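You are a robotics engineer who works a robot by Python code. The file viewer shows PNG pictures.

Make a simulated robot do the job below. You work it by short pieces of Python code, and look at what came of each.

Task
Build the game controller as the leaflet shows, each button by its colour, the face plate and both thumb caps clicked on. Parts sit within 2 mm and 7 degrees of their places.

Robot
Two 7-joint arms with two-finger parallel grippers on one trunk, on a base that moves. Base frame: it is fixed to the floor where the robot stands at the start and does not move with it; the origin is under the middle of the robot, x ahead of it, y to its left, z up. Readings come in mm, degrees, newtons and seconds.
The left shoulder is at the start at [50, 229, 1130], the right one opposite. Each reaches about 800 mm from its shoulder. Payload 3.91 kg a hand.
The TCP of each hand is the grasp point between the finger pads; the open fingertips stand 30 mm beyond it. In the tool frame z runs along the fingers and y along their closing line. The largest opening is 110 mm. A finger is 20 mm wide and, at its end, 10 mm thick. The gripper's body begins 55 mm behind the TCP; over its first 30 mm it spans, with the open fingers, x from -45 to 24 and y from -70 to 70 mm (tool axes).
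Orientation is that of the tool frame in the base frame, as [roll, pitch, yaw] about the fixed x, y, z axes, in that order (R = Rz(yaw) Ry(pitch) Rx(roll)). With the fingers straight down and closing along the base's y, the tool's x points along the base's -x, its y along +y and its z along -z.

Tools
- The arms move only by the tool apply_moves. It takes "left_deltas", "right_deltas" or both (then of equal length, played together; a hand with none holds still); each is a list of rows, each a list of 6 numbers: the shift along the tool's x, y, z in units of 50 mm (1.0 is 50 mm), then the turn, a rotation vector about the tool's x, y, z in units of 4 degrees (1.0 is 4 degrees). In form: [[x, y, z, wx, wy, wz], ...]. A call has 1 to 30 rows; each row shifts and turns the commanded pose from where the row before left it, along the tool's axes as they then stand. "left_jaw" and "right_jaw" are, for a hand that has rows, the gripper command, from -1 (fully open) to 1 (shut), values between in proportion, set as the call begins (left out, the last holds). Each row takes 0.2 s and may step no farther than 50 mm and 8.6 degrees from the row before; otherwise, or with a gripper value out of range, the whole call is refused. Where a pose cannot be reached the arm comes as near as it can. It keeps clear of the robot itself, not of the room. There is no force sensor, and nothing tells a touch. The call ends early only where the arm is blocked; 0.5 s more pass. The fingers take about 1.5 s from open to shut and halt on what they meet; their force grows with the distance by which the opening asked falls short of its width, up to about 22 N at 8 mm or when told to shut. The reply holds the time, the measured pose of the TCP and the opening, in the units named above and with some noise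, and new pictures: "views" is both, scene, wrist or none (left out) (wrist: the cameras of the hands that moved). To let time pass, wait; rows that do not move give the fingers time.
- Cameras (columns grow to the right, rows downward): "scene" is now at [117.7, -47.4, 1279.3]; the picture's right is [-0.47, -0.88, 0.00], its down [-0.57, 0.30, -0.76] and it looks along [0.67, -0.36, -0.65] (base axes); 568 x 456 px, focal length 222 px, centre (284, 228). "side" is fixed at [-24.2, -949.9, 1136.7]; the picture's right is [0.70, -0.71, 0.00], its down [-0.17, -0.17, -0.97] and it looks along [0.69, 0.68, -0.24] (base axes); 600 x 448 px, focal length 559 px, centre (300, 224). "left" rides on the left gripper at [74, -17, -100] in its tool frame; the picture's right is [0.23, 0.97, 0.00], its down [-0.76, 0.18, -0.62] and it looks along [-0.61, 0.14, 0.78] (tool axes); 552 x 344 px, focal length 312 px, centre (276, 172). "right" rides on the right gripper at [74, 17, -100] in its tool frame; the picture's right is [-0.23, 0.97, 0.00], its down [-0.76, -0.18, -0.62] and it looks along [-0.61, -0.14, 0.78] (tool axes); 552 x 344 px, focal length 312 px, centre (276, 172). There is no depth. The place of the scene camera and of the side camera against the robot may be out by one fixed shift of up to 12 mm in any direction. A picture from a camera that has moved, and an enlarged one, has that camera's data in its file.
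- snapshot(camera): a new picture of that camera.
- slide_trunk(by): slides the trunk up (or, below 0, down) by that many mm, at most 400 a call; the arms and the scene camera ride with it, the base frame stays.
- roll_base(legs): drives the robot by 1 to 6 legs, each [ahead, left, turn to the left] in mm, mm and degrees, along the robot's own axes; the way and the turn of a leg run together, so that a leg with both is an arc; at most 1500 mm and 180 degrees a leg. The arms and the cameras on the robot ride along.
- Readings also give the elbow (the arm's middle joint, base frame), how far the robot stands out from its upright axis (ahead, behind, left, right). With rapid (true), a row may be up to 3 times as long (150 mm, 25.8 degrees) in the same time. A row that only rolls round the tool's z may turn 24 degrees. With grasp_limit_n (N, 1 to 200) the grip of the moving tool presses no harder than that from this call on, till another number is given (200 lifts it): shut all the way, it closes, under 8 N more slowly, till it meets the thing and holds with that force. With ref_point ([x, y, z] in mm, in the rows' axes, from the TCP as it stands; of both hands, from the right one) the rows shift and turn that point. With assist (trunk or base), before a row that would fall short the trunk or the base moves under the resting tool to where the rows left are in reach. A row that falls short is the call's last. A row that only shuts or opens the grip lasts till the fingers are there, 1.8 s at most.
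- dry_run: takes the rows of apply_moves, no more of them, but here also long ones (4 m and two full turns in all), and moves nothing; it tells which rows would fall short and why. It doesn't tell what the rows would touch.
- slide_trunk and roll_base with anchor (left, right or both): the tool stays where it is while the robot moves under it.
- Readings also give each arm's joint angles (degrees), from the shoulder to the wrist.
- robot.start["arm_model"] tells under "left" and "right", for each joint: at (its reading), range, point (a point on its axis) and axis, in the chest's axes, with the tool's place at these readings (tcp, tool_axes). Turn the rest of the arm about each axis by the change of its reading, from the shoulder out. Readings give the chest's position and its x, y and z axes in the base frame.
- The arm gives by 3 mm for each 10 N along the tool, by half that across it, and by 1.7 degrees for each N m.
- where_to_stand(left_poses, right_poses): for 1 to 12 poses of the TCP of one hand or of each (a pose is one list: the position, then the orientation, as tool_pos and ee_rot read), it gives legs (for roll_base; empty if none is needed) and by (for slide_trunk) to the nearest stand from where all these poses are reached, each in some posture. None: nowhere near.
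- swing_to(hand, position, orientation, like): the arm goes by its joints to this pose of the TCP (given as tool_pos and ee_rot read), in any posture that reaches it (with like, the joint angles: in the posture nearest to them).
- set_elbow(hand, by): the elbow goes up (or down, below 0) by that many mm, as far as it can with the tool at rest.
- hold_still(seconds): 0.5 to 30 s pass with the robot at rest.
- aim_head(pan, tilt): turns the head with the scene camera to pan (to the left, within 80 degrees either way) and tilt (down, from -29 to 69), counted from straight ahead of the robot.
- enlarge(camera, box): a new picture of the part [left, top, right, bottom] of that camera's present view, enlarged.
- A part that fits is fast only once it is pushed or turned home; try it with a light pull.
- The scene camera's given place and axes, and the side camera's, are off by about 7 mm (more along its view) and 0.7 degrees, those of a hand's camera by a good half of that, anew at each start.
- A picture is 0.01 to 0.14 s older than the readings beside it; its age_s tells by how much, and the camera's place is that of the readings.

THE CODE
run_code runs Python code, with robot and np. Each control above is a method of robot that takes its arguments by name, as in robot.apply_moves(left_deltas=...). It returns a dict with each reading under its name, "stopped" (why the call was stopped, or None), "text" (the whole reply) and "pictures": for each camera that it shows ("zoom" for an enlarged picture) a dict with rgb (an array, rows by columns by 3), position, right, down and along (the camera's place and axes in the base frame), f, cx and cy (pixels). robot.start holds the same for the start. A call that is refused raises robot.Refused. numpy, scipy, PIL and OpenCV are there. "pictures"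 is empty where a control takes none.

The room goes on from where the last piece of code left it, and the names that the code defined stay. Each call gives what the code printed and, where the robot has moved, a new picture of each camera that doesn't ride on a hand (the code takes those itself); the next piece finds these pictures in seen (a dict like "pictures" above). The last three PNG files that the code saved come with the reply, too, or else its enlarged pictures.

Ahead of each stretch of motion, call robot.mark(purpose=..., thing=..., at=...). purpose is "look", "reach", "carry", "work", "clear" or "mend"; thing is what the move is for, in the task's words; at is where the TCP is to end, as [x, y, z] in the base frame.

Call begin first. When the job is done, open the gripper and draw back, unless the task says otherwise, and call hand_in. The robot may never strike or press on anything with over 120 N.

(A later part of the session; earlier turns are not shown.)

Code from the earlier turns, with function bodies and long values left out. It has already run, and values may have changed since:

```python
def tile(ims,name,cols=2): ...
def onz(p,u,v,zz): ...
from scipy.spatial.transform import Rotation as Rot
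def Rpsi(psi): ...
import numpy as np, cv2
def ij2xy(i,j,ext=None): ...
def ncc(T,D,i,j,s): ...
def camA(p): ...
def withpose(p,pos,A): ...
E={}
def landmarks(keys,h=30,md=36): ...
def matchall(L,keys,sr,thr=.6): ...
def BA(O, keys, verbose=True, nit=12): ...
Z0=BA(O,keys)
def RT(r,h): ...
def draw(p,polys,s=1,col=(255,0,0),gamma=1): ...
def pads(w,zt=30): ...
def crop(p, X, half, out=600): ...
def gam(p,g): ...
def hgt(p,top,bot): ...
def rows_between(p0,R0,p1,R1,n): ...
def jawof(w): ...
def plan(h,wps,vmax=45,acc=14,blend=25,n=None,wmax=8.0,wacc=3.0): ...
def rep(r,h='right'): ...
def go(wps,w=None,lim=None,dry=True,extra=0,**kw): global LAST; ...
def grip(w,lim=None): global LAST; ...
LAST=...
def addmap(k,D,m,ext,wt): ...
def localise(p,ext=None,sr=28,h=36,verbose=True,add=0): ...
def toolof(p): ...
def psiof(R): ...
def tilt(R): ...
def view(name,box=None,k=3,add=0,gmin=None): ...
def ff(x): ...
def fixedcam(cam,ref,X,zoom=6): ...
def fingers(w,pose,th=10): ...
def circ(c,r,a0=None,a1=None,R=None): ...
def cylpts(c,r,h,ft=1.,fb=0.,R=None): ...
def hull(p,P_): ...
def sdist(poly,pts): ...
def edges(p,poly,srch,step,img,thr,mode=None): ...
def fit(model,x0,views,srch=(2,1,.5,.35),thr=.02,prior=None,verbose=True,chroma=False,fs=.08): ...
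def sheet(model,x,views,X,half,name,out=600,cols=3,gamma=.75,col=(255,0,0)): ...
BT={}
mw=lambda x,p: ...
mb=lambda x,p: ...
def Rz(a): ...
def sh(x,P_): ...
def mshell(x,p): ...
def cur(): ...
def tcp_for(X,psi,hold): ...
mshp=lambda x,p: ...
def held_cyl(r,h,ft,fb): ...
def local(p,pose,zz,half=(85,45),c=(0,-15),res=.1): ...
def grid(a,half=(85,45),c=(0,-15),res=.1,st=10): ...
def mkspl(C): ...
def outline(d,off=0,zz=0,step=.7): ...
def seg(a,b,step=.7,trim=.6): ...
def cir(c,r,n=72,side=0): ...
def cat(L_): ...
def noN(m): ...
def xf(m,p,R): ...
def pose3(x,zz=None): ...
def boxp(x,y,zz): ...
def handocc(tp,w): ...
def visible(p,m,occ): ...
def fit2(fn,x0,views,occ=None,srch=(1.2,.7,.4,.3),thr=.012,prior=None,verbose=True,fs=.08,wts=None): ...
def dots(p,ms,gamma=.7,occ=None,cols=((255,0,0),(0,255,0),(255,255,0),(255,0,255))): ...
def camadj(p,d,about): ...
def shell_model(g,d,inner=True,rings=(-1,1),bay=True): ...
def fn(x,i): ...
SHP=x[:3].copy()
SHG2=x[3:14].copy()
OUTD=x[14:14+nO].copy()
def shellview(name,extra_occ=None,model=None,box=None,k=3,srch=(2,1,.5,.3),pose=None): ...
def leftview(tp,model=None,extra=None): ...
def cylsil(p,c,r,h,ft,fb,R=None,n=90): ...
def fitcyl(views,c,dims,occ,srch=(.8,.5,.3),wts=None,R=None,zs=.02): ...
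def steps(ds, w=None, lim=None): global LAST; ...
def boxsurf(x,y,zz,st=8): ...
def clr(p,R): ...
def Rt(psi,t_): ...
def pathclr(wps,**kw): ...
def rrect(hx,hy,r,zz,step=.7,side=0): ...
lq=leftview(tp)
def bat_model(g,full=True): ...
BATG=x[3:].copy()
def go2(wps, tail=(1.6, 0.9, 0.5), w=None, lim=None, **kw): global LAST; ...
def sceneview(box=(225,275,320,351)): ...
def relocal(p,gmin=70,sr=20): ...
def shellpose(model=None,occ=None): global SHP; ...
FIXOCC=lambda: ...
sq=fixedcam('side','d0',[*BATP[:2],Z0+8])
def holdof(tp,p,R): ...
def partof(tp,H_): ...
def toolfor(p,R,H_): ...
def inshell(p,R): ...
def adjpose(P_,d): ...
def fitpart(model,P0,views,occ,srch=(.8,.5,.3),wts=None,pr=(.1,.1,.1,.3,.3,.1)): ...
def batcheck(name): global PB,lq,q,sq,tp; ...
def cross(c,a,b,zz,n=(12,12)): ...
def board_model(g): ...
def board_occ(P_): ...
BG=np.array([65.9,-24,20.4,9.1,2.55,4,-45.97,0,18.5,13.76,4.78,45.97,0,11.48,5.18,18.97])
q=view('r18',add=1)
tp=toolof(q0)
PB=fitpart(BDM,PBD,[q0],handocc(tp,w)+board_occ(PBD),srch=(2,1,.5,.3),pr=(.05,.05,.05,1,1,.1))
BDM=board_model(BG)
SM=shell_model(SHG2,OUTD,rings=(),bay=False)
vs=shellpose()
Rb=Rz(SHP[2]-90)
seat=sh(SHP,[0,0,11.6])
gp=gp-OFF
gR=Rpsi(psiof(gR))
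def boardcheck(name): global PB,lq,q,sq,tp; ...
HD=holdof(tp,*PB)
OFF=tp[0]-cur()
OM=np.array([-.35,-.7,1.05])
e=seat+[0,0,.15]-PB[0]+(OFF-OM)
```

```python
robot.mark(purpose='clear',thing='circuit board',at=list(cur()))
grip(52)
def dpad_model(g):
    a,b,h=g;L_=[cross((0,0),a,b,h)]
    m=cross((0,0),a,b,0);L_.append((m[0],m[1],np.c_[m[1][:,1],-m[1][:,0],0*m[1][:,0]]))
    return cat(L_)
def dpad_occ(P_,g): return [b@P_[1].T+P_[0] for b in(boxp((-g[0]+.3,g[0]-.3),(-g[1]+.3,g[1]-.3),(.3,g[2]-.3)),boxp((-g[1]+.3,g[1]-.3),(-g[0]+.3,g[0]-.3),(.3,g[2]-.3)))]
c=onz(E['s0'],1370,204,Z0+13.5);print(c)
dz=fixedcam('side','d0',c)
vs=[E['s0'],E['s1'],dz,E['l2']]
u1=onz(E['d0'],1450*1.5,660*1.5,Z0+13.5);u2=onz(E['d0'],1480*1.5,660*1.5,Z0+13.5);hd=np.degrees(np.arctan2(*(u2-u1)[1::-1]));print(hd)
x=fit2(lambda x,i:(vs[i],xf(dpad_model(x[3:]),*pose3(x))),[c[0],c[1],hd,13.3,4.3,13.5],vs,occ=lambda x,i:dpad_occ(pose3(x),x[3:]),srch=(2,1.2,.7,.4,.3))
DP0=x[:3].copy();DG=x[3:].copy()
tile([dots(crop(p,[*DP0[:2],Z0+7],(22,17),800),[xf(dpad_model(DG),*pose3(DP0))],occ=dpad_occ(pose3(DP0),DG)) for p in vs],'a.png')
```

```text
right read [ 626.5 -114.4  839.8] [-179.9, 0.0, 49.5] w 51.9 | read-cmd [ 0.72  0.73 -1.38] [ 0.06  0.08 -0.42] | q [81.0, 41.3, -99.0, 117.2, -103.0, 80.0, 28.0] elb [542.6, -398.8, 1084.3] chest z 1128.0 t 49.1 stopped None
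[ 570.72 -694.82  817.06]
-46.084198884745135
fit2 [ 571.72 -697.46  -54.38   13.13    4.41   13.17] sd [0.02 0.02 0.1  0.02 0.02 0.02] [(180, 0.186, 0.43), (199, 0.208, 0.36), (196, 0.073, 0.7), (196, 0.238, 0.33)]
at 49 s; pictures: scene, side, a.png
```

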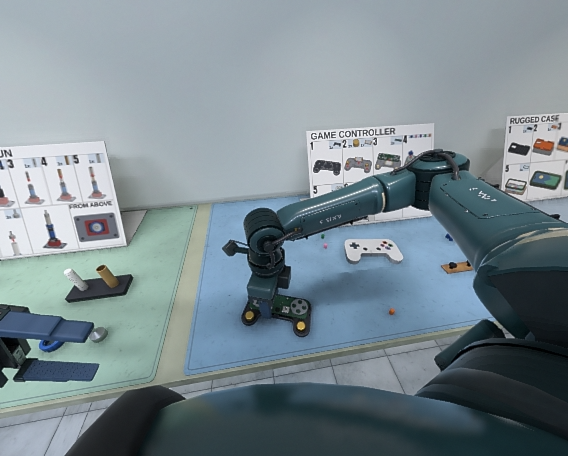

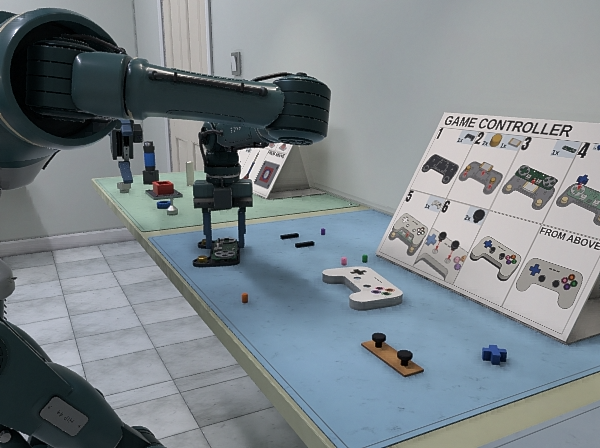

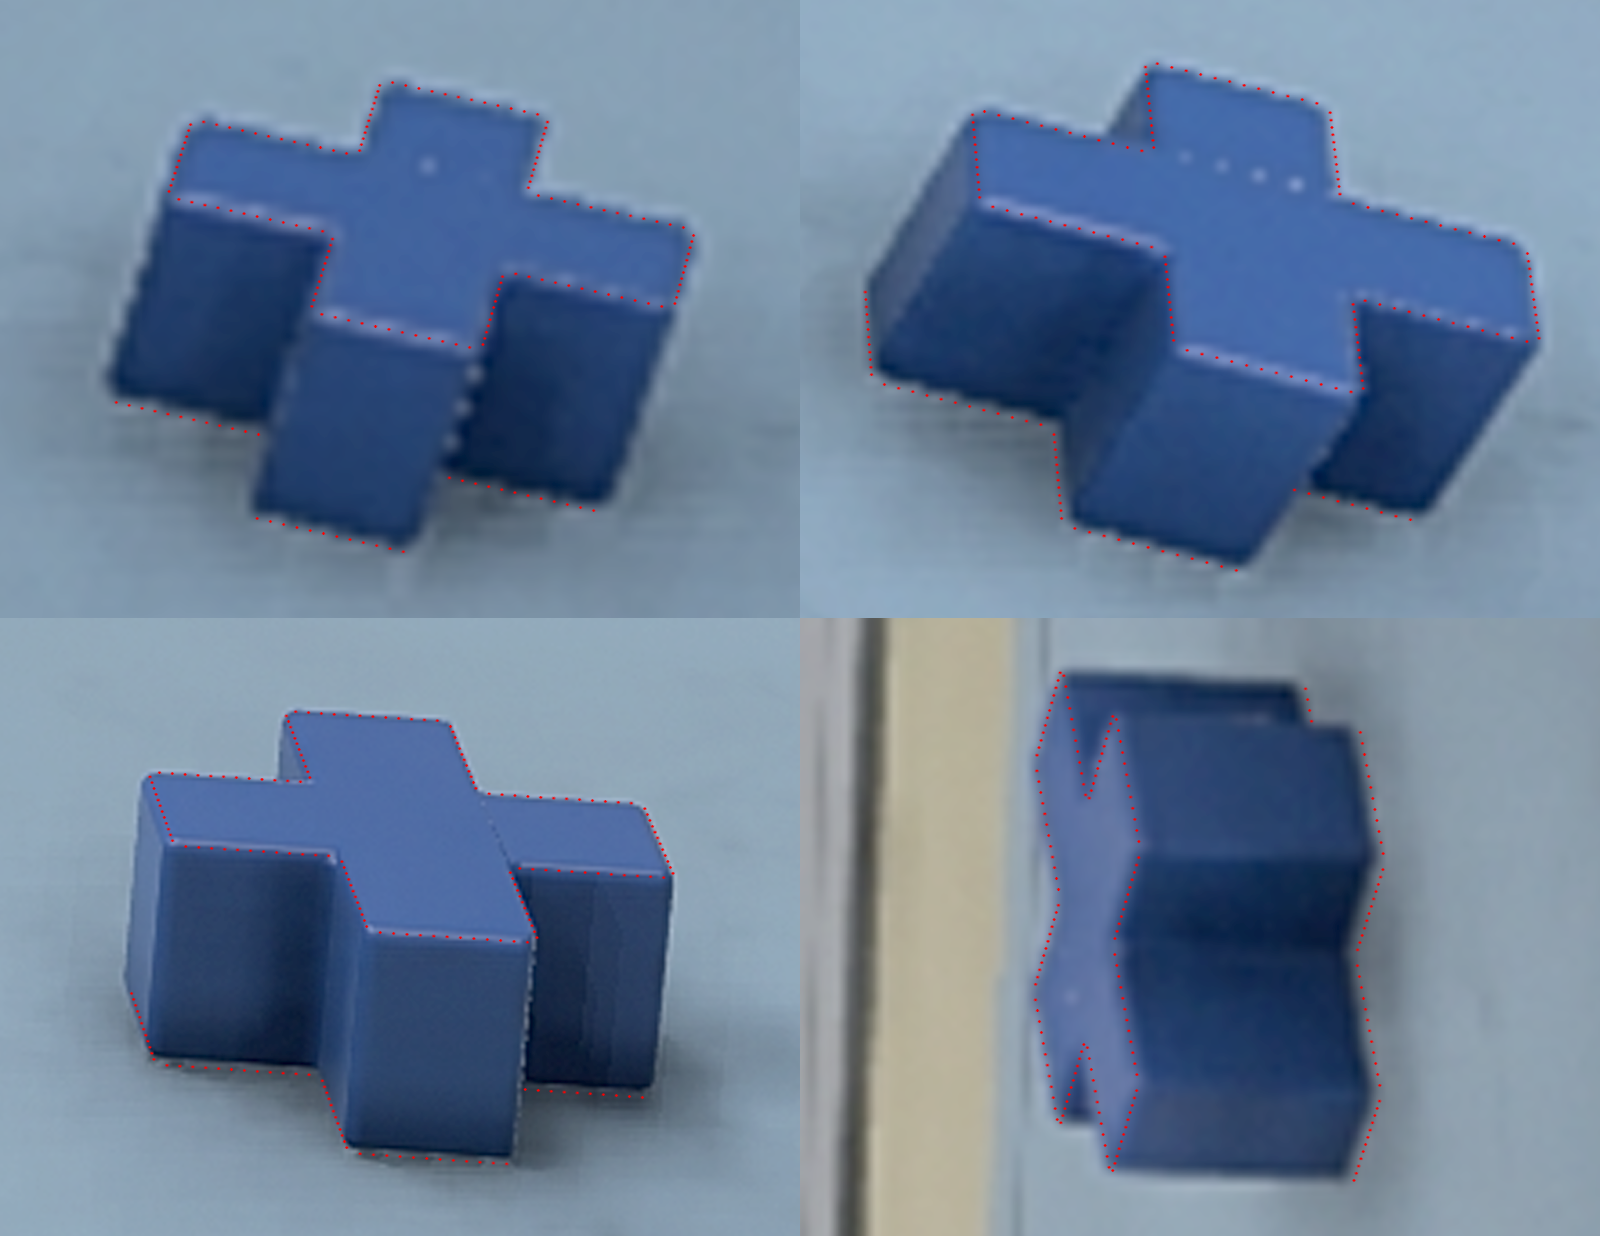

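```python
robot.mark(purpose='clear',thing='circuit board',at=list(cur()+[0,0,28]))
go([(cur()+[0,0,28],None)],acc=14)
OFF=np.array([-.6,.6,1.7]);psi=DP0[2]-90
g=np.array([*DP0[:2],Z0+36])-OFF
robot.mark(purpose='reach',thing='blue D-pad',at=list(g))
wps=[(cur()+[-10,-40,22],None),(g+[0,0,50],psi),(g,psi)];print(pathclr(wps,blend=30))
go(wps,w=38,blend=30,acc=12)
q=view('r22',add=1);tp=toolof(q);sq=fixedcam('side','d0',[*DP0[:2],Z0+10])
print('dpad in tool',holdof(tp,*pose3(DP0))[0])
tile([dots(crop(p,[*DP0[:2],Z0+7],(30,22),900),[xf(dpad_model(DG),*pose3(DP0))],occ=dpad_occ(pose3(DP0),DG)+handocc(tp,38)) for p in(q,sq)],'a.png')
```

```text
3 rows right read [ 627.4 -115.4  868. ] [-179.8, 0.0, 49.5] w 51.9 | read-cmd [ 1.62 -0.27 -1.18] [ 0.13  0.15 -0.42] | q [83.7, 41.9, -96.6, 118.9, -99.4, 82.8, 28.2] elb [543.8, -402.4, 1100.7] chest z 1128.0 t 50.1 stopped None
[(244, 39), (241, 49), (229, 57), (207, 57), (191, 57), (180, 57), (170, 56), (160, 56), (150, 56), (140, 56), (130, 55), (120, 55), (111, 55), (101, 55), (91, 53), (75, 28), (65, 10), (63, 4)]
18 rows right read [ 570.7 -699.5  835.3] [179.9, -0.1, 35.4] w 37.9 | read-cmd [-1.62 -1.44 -2.56] [-0.02 -0.14 -0.22] | q [72.2, 84.3, -94.1, 50.7, -77.1, 72.1, -71.1] elb [351.5, -517.0, 1115.3] chest z 1129.8 t 54.1 stopped None
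loc: n 49 med 0.061 inl 0.78 sd [0.19 0.19 0.11 0.06 0.08 0.03]
vis tool [ 571.24 -697.59  837.77] psi -144.59 tilt [ 0.05 -0.01] | vis-cmd [-1.09  0.46 -0.09] [-0.01 -0.05 -0.21] | vis-read [0.54 1.91 2.47] [0.02 0.09 0.01]
dpad in tool [ 0.45  0.15 34.21]
at 54 s; pictures: scene, side, a.png
```

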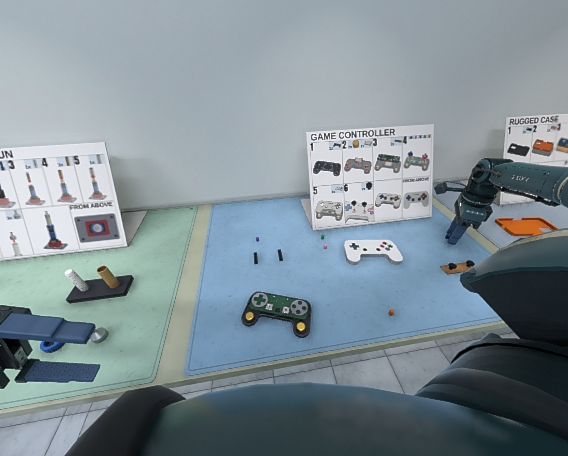

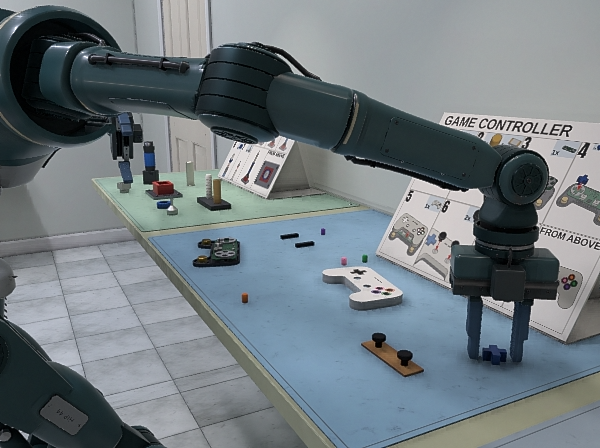

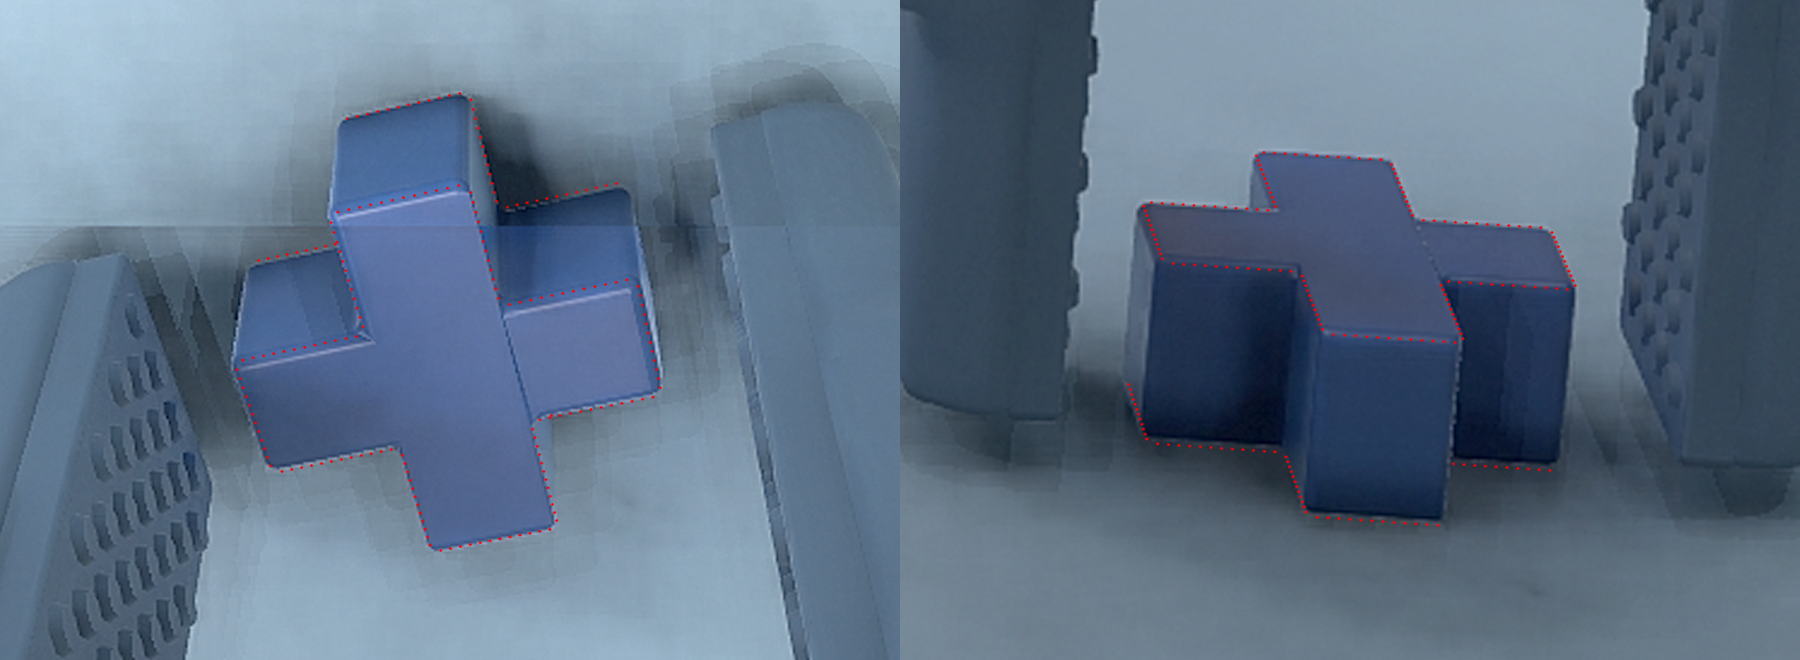

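```python
steps([(0.4,0,.6),(0,0,0)],w=0,lim=12)
if LAST['right_gripper_width']>28:grip(0)
w=LAST['right_gripper_width'];assert 25<w<28
def dpad_model(g):
    a,b,h=g;L_=[]
    for zz,sg in((h-.17,-1),(.17,1)):
        m=cross((0,0),a-.17,b-.17,zz);L_.append((m[0],m[1],sg*np.c_[m[1][:,1],-m[1][:,0],0*m[1][:,0]]))
    return cat(L_)
def dpad_occ(P_,g): return [b@P_[1].T+P_[0] for b in(boxp((-g[0]+.45,g[0]-.45),(-g[1]+.45,g[1]-.45),(.45,g[2]-.45)),boxp((-g[1]+.45,g[1]-.45),(-g[0]+.45,g[0]-.45),(.45,g[2]-.45)))]
vs=[E['r22'],sq,dz,E['s1']];tp0=toolof(E['r22'])
x=fit2(lambda x,i:(vs[i],xf(dpad_model(x[3:]),*pose3(x))),np.r_[DP0,DG],vs,occ=lambda x,i:dpad_occ(pose3(x),x[3:])+(handocc(tp0,38) if i<2 else []),srch=(.7,.4,.3));DG=x[3:].copy();DP0=x[:3].copy();DM=dpad_model(DG)
q=view('r23');tp=toolof(q);sq=fixedcam('side','d0',[*DP0[:2],Z0+10])
PB=fitpart(DM,pose3(DP0),[q,sq],handocc(tp,w)+dpad_occ(pose3(DP0),DG),srch=(1,.5,.3),pr=(.1,.1,1,1,1,.1))
HP=holdof(tp,*PB);print('hold',HP[0],Rot.from_matrix(HP[1]).as_euler('xyz',degrees=True))
tile([dots(crop(p,[*DP0[:2],Z0+7],(30,22),900),[xf(DM,*PB)],occ=dpad_occ(PB,DG)+handocc(tp,w)) for p in(q,sq)],'a.png')
# shell and board, now in free view
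BDP=(sh(SHP,[-.3,.2,11.6]),Rz(SHP[2]-90))
def FIXOCC(): return [sh(SHP,cylpts([s_*56.9,-41,2.3],9.6,12.3,0,0)) for s_ in(-1,1)]+[boxp((-65.5,65.5),(-23.7,20),(-1.6,-.3))@BDP[1].T+BDP[0]]+board_occ(BDP)
vs=shellpose();E['s4'],E['l5']=vs[:2]
BDP=fitpart(BDM,BDP,vs,FIXOCC());print('board',*inshell(*BDP))
# socket size from the close views
x=fit2(lambda x,i:(E['r21'],xf(cross(x[:2],x[2],x[3],4),*partof(toolof(E['r21']),HD))),[-46,0,13.8,4.8],[E['r21']],srch=(.4,.3,.2))
```

```text
right read [ 571.5 -697.4  836.7] [179.9, 0.0, 35.4] w 26.3 | read-cmd [-1.22  0.66 -1.76] [-0.08 -0.06 -0.22] | q [72.4, 84.4, -94.0, 50.9, -77.4, 72.3, -70.9] elb [349.6, -514.7, 1114.8] chest z 1129.8 t 55.3 stopped None
fit2 [ 571.81 -697.44  -54.63   13.29    4.49   13.36] sd [0.02 0.02 0.11 0.02 0.02 0.02] [(118, 0.127, 0.54), (125, 0.096, 0.77), (130, 0.09, 0.78), (129, 0.106, 0.57)]
loc: n 55 med 0.066 inl 0.75 sd [0.18 0.22 0.13 0.07 0.07 0.03]
vis tool [ 571.5  -697.34  839.05] psi -144.57 tilt [-0.01 -0.11] | vis-cmd [-1.22  0.72  0.59] [-0.11  0.01 -0.2 ] | vis-read [0.   0.06 2.35] [-0.03  0.07  0.03]
fit2 [-0.34  0.15  0.18 -0.01  0.17 -0.02] sd [0.03 0.03 0.02 0.11 0.12 0.13] [(104, 0.048, 0.77), (107, 0.083, 0.73)]
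hold [ 0.05 -0.11 35.31] [ 179.82    0.07 -179.93]
loc: n 303 med 0.050 inl 0.84 sd [0.08 0.1  0.07 0.01 0.01 0.01]
loc: n 290 med 0.037 inl 0.90 sd [0.04 0.03 0.05 0.   0.   0.  ]
fit2 [ 613.9  -132.03  -40.1 ] sd [0.01 0.01 0.01] [(1389, 0.042, 0.94), (1152, 0.046, 0.91), (1113, 0.083, 0.77)]
shell moved by [-0.01 -0.03  0.  ]
fit2 [ 0.02  0.04 -0.01 -0.03 -0.04 -0.18] sd [0.01 0.01 0.01 0.02 0.02 0.01] [(799, 0.049, 0.89), (737, 0.036, 0.93), (734, 0.049, 0.85)]
board [-0.36  0.17 11.59] [ 0.05 -0.   -0.18]
fit2 [-45.91  -0.03  13.85   4.87] sd [0.02 0.02 0.02 0.02] [(144, 0.015, 1.0)]
at 55 s; pictures: scene, side, a.png
```

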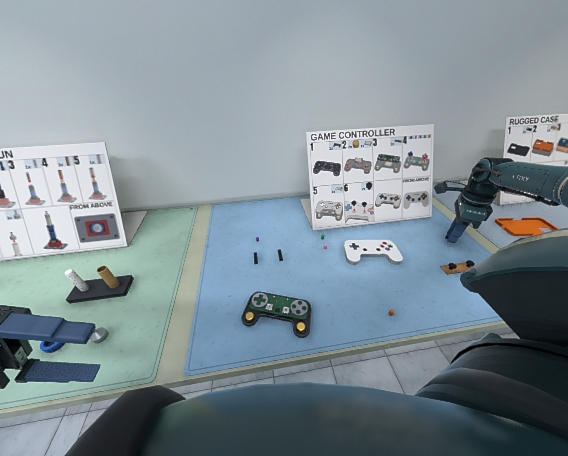

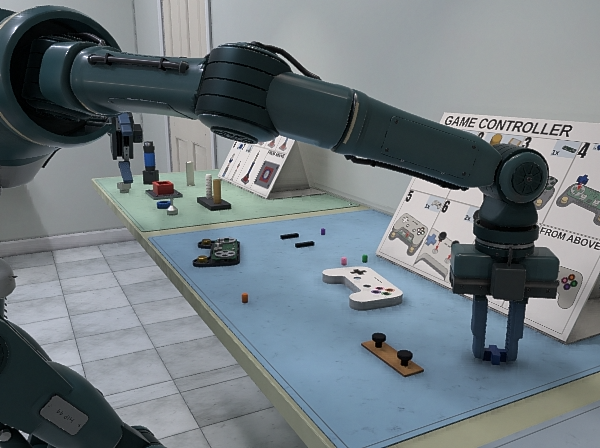

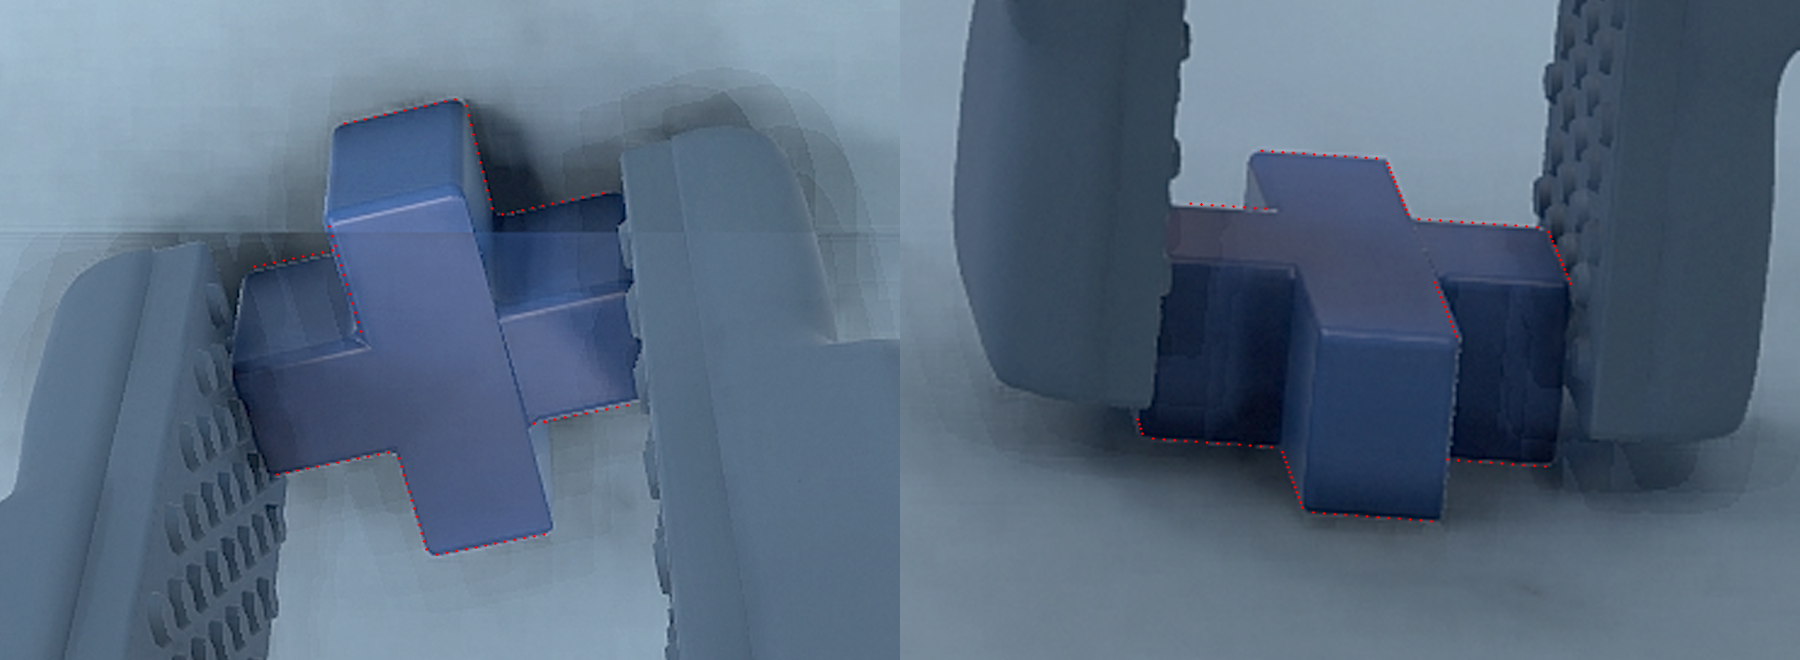

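```python
OM=np.array([-.3,-.7,1.05]);OFF=OM.copy()
BG[9],BG[10]=13.83,4.85;BDM=board_model(BG)
def onboard(P_): return BDP[0]+BDP[1]@np.array(P_,float)
def inboard(p,R): return BDP[1].T@(p-BDP[0]),np.degrees(Rot.from_matrix(BDP[1].T@R).as_rotvec())
def asm_model(board=True):
    # shell and board edges together, in the shell's frame
    Rs=Rz(SHP[2]-90);return cat([SM,xf(BDM,Rs.T@(BDP[0]-sh(SHP,[0,0,0])),Rs.T@BDP[1])])
ASM=asm_model()
seat=onboard([-45.97,0,0])
gp,gR=toolfor(seat+[0,0,6.2],BDP[1],HP);gp=gp-OM;print(psiof(gR),tilt(gR));gR=Rpsi(psiof(gR))
robot.mark(purpose='carry',thing='blue D-pad',at=list(gp))
wps=[(cur()+[0,0,55],None),(gp+[0,0,38],gR),(gp,gR)];print(pathclr(wps,blend=28))
go2(wps,blend=28,acc=12,tail=(1.5,.6))
def dpcheck(name):
    global q,tp,lq,sq,PB
    hb=[boxp((-13.8,13.8),(-4.9,4.9),(0,13.7))@HP[1].T+HP[0],boxp((-4.9,4.9),(-13.8,13.8),(0,13.7))@HP[1].T+HP[0]]
    q=shellview(name,hb,model=ASM);tp=toolof(q);PB=partof(tp,HP);o=inboard(*PB);print('by hold',o[0]-[-45.97,0,0],o[1]);w=LAST['right_gripper_width']
    hw=[b@tp[1].T+tp[0] for b in hb]
    lq=leftview(tp,model=ASM,extra=hw);sq=fixedcam('side','d0',PB[0])
    oc=handocc(tp,w)+FIXOCC()+dpad_occ(PB,DG)
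    PB=fitpart(DM,PB,[q,lq,sq],oc,wts=[1,.7,.6],pr=(.1,.1,.1,1,1,.5));o=inboard(*PB);print('fit',o[0]-[-45.97,0,0],o[1])
    tile([dots(crop(p,PB[0]+[0,0,4],(28,21),850),[xf(DM,*PB),xf(ASM,*pose3(SHP))],.7,oc) for p in(q,lq,sq)],'a.png')
dpcheck('r24')
```

```text
-130.21678157097602 [ 0.22 -0.1 ]
[(67, 13), (77, 34), (94, 59), (103, 60), (110, 60), (118, 60), (126, 60), (135, 60), (143, 60), (151, 60), (160, 60), (168, 60), (179, 60), (199, 60), (221, 60), (243, 60), (251, 46), (243, 27), (241, 22)]
21 rows right read [644.6 -96.2 853.2] [180.0, -0.1, 49.6] w 26.2 | read-cmd [ 0.38 -0.05 -2.41] [ 0.08 -0.06 -0.18] | q [76.0, 37.4, -90.9, 112.8, -104.0, 85.7, 26.4] elb [551.6, -382.6, 1074.4] chest z 1134.0 t 59.6 stopped None
fit2 [-0.29  0.11 -1.2  -0.23 -0.3  -0.15] sd [0.02 0.03 0.07 0.08 0.05 0.03] [(705, 0.024, 0.91)]
vis tool [643.47 -96.62 855.46] psi -130.36 tilt [ 0.3  -0.23] | vis-cmd [-0.75 -0.47 -0.15] [-0.23 -0.3  -0.15]
by hold [ 0.14 -0.39  5.  ] [ 0.15 -0.05 -0.15]
fit2 [-0.01  0.13 -0.   -0.02 -0.02  0.12] sd [0.03 0.04 0.03 0.12 0.13 0.14] [(104, 0.098, 0.65), (55, 0.043, 0.71), (65, 0.058, 0.86)]
fit [ 0.05 -0.48  5.  ] [ 0.18 -0.05 -0.03]
at 60 s; pictures: scene, side, a.png
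```

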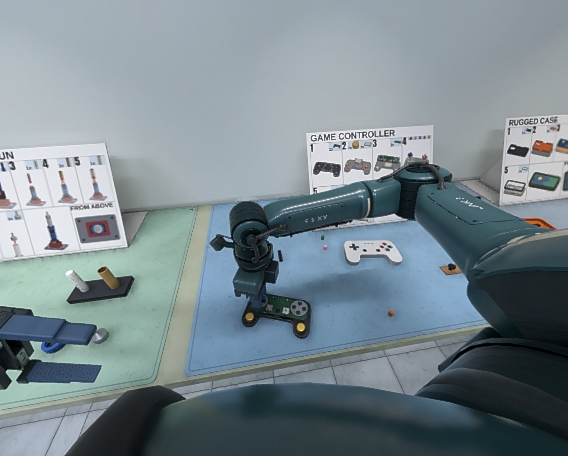

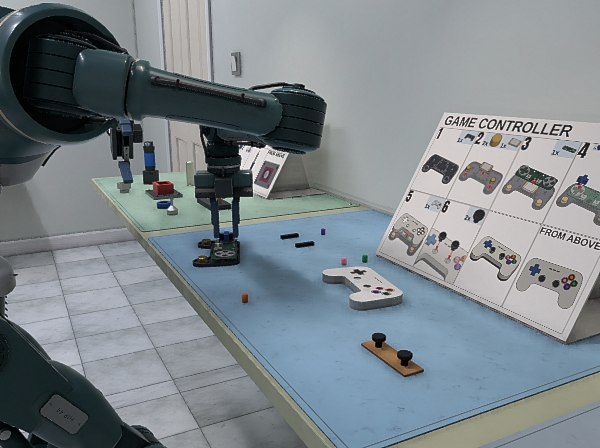

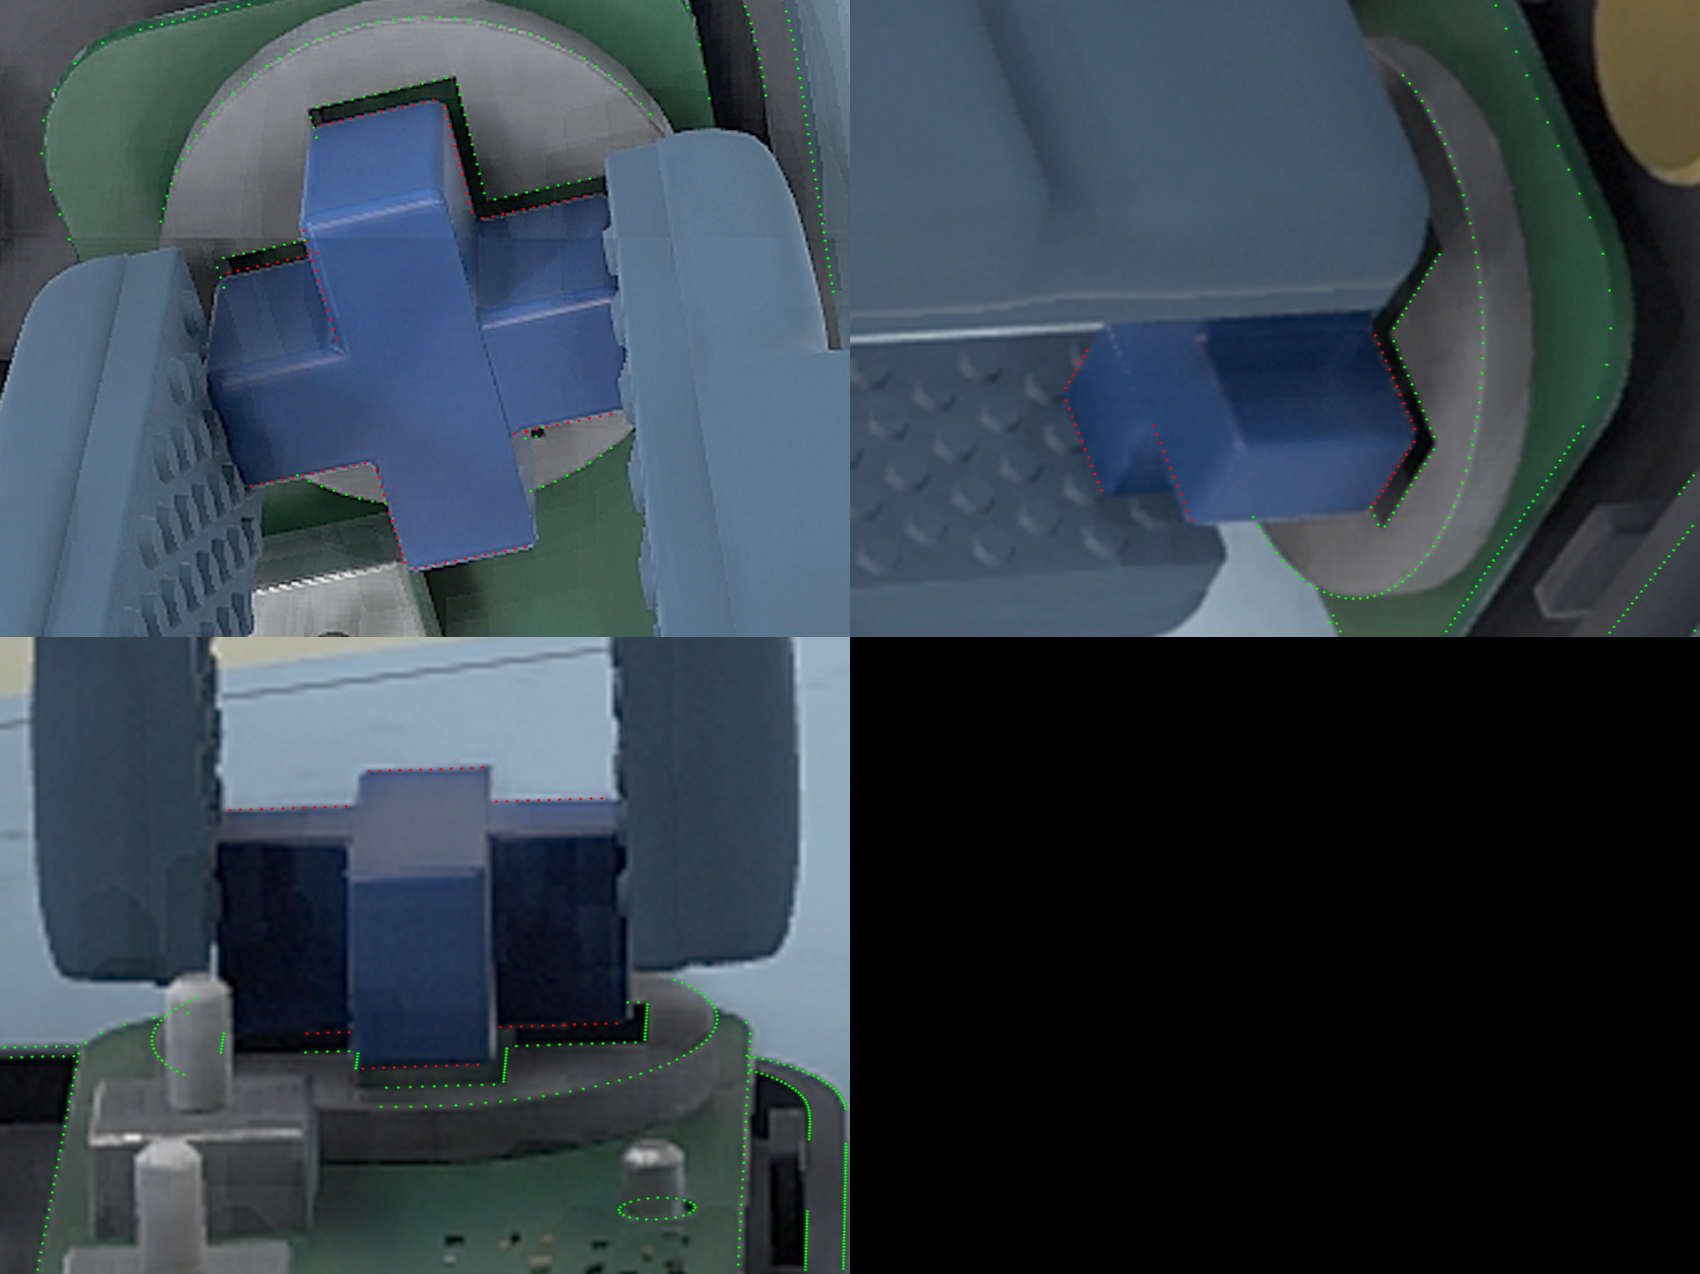

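```python
HP=holdof(tp,*PB);OFF=tp[0]-cur()
d=BDP[1]@[0,.2,0]
steps([(d[0],d[1],-.5),(0,0,-.9),(0,0,-.8),(0,0,-.7)])
dpcheck('r25')
```

```text
right read [644.6 -96.6 851.2] [180.0, -0.1, 49.6] w 26.2 | read-cmd [ 0.23 -0.32 -1.51] [ 0.08 -0.06 -0.18] | q [75.8, 37.5, -91.0, 112.7, -104.3, 85.4, 26.3] elb [551.7, -380.4, 1072.9] chest z 1134.0 t 60.5 stopped None
fit2 [ 0.26 -0.58  0.58 -0.19 -0.28 -0.18] sd [0.02 0.03 0.07 0.08 0.05 0.03] [(681, 0.024, 0.92)]
vis tool [643.73 -97.23 853.14] psi -130.39 tilt [ 0.28 -0.19] | vis-cmd [-0.64 -0.95  0.43] [-0.19 -0.28 -0.18]
by hold [0.33 0.09 2.68] [ 0.14 -0.03 -0.06]
fit2 [ 0.15  0.16  0.02  0.04 -0.08  0.07] sd [0.04 0.04 0.04 0.13 0.13 0.15] [(101, 0.136, 0.55), (31, 0.051, 0.58), (35, 0.061, 0.97)]
fit [0.11 0.1  2.7 ] [0.18 0.05 0.02]
at 61 s; pictures: scene, side, a.png
```

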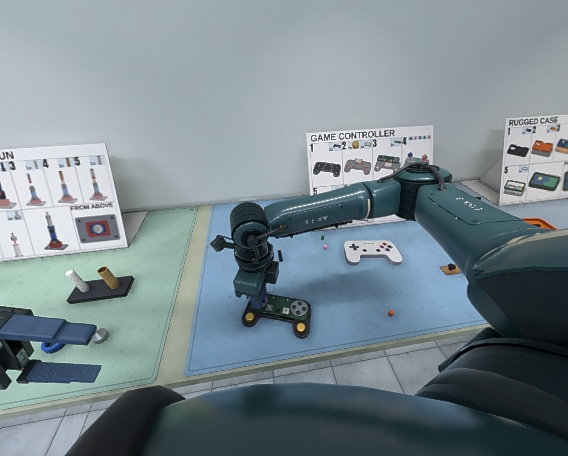

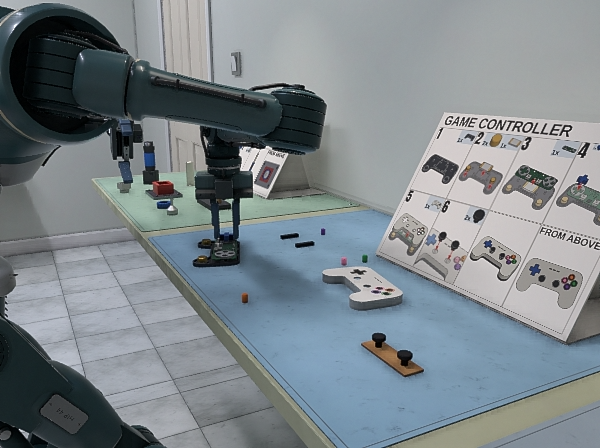

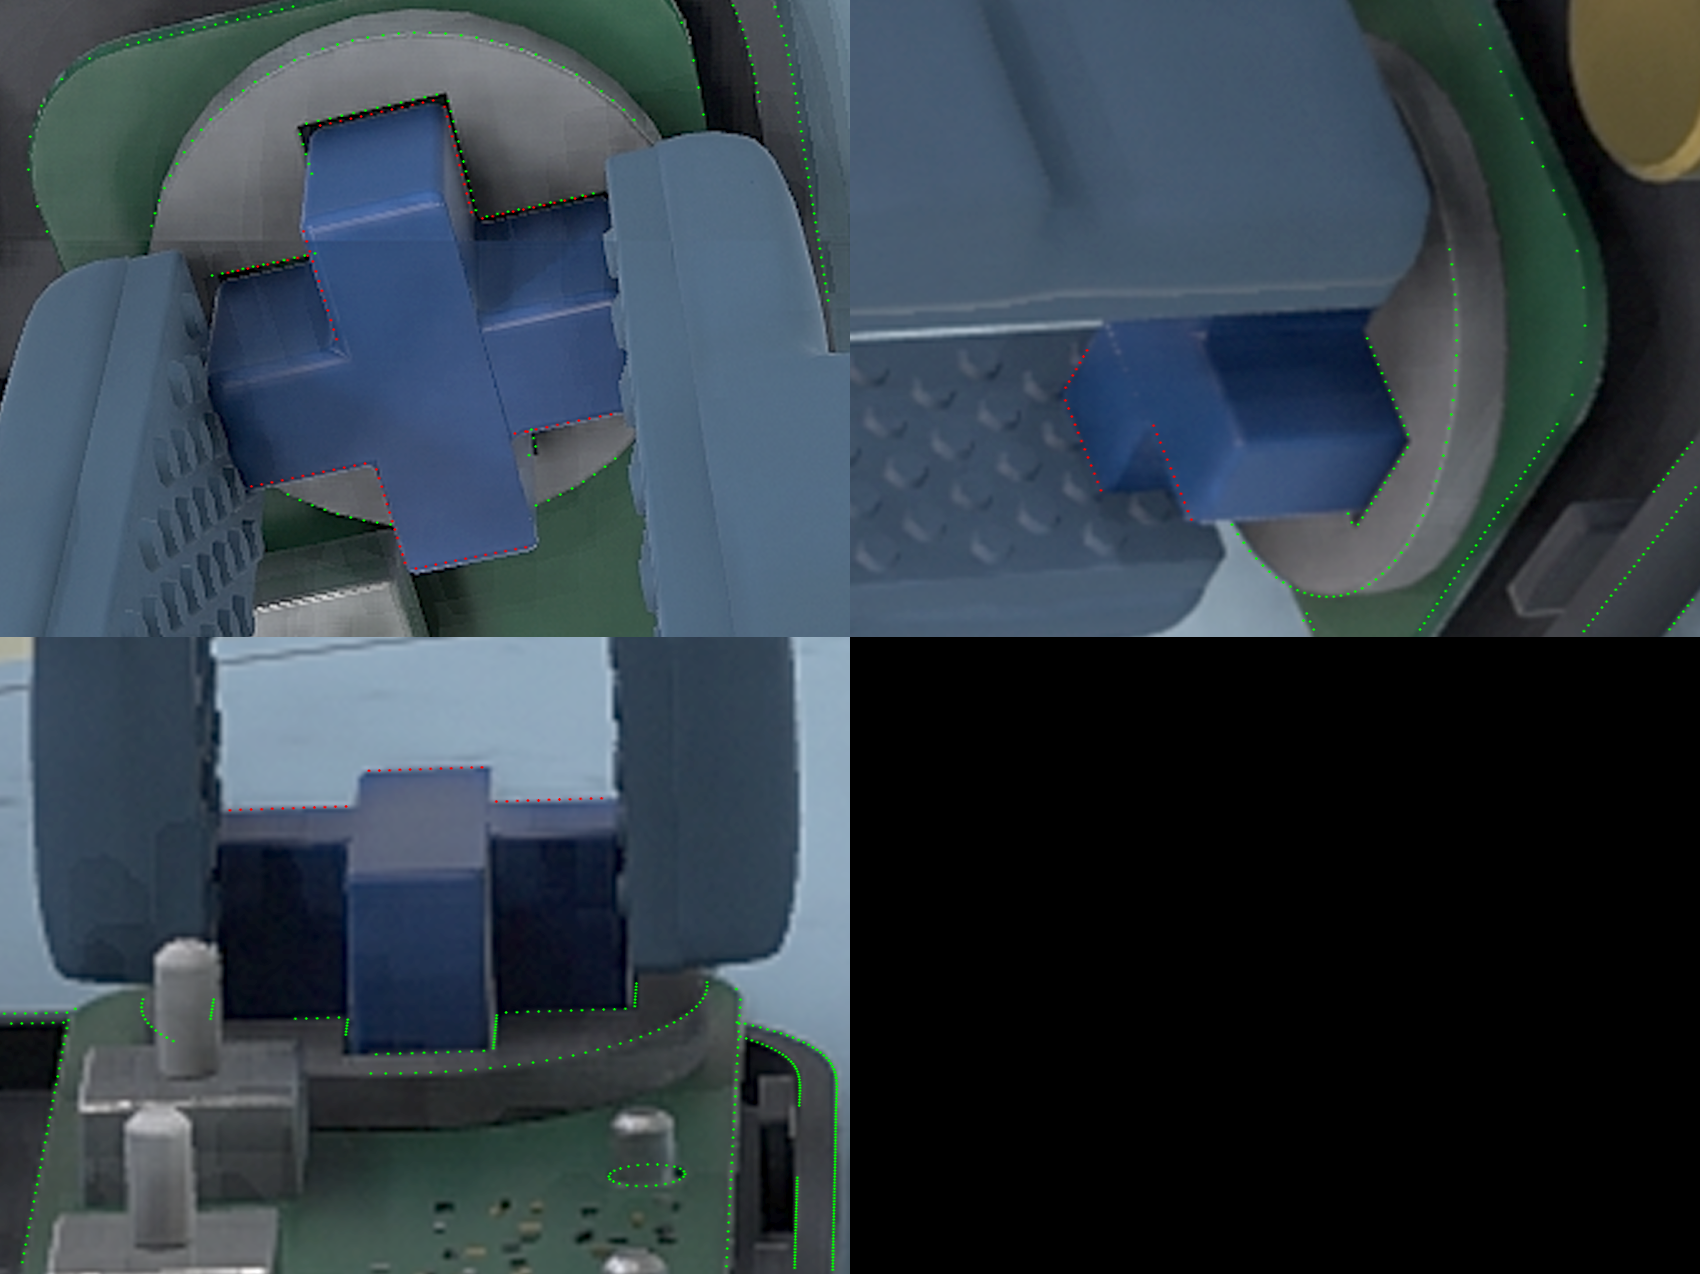

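```python
OFF=tp[0]-cur()
steps([(0,0,-1.0),(0,0,-1.0),(0,0,-.7)])
dpcheck('r26')
o=inboard(*PB)[0];assert o[2]<1.0
robot.mark(purpose='clear',thing='blue D-pad',at=list(cur()+[0,0,20]))
grip(34)
go([(cur()+[0,0,20],None)],acc=14)
BD=(4.87,13.3,1.6,.8)
def reach_button(n,psi,s_,w=20,via=None,off=(-.6,0,1.)):
    global q,tp
    g=np.array([*BT[n][:2],Z0+36.9])-Rpsi(psi)@[s_,0,0]-np.array(off)
    robot.mark(purpose='reach',thing=n+' button',at=list(g))
    wps=(via or [(cur()+[0,0,12],None)])+[(g+[0,0,40],psi),(g,psi)];pc=pathclr(wps,blend=25);print(pc);assert min(c for c,_ in pc)>15
    go(wps,w=w,blend=25,acc=11)
    q=view('p_'+n);tp=toolof(q);sq=fixedcam('side','d0',[*BT[n][:2],Z0+10])
    c=fitcyl([q,sq],[*BT[n][:2],Z0],BD,handocc(tp,w),zs=.5);print('moved',c-[*BT[n][:2],Z0],'in tool',tp[1].T@(c-tp[0]))
    tile([dots(crop(p,c+[0,0,7],(26,19),800),[cylsil(p,c,*BD)]) for p in(q,sq)],'b.png');return c
c=reach_button('pink',-130,0)
```

```text
right read [643.9 -96.8 848.6] [180.0, -0.1, 49.6] w 26.2 | read-cmd [-0.47 -0.52 -1.41] [ 0.08 -0.06 -0.18] | q [75.5, 37.4, -91.2, 112.5, -104.6, 85.2, 26.2] elb [550.0, -382.0, 1066.3] chest z 1134.0 t 61.2 stopped None
fit2 [ 0.12 -0.08  0.09 -0.17 -0.26 -0.17] sd [0.02 0.03 0.07 0.08 0.05 0.03] [(683, 0.025, 0.91)]
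vis tool [643.72 -97.22 850.53] psi -130.39 tilt [ 0.26 -0.17] | vis-cmd [-0.65 -0.94  0.52] [-0.17 -0.26 -0.17]
by hold [0.34 0.05 0.07] [ 0.1  -0.03 -0.05]
fit2 [ 0.02  0.08  0.11 -0.02 -0.03  0.2 ] sd [0.04 0.05 0.04 0.13 0.14 0.16] [(57, 0.063, 0.7), (31, 0.118, 0.65), (35, 0.031, 1.0)]
fit [0.26 0.02 0.18] [ 0.14 -0.03  0.15]
right read [643.8 -96.8 848.6] [180.0, -0.1, 49.6] w 34.2 | read-cmd [-0.57 -0.52 -1.41] [ 0.08 -0.06 -0.18] | q [75.5, 37.4, -91.2, 112.5, -104.6, 85.2, 26.2] elb [550.0, -382.0, 1066.3] chest z 1134.0 t 61.8 stopped None
3 rows right read [643.3 -97.6 867.8] [180.0, -0.1, 49.5] w 34.2 | read-cmd [-1.07 -1.32 -2.21] [ 0.08 -0.06 -0.28] | q [77.3, 37.9, -89.7, 113.7, -102.4, 87.1, 26.5] elb [553.5, -383.3, 1076.9] chest z 1134.0 t 62.7 stopped None
[(250, 44), (235, 48), (207, 48), (174, 47), (139, 47), (104, 47), (75, 46), (55, 30), (49, 11), (48, 6)]
11 rows right read [ 721.7 -338.8  838. ] [-179.9, -0.1, 49.7] w 19.9 | read-cmd [-0.55 -0.49 -1.46] [ 0.14  0.01 -0.3 ] | q [76.4, 62.1, -89.8, 92.5, -97.0, 78.4, -18.7] elb [455.2, -472.9, 1090.8] chest z 1128.0 t 65.2 stopped None
loc: n 54 med 0.061 inl 0.77 sd [0.14 0.27 0.18 0.08 0.06 0.04]
vis tool [ 721.22 -339.27  839.85] psi -130.32 tilt [ 0.19 -0.06] | vis-cmd [-1.03 -0.96  0.39] [-0.06 -0.19 -0.32] | vis-read [-0.48 -0.47  1.85] [-0.2  -0.2  -0.02]
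fit2 [ 0.15  0.05 -0.11] sd [0.04 0.03 0.04] [(90, 0.135, 0.64), (90, 0.1, 0.73)]
moved [ 0.15  0.05 -0.11] in tool [ 1.1  -0.33 36.41]
at 65 s; pictures: scene, side, a.png, b.png
```

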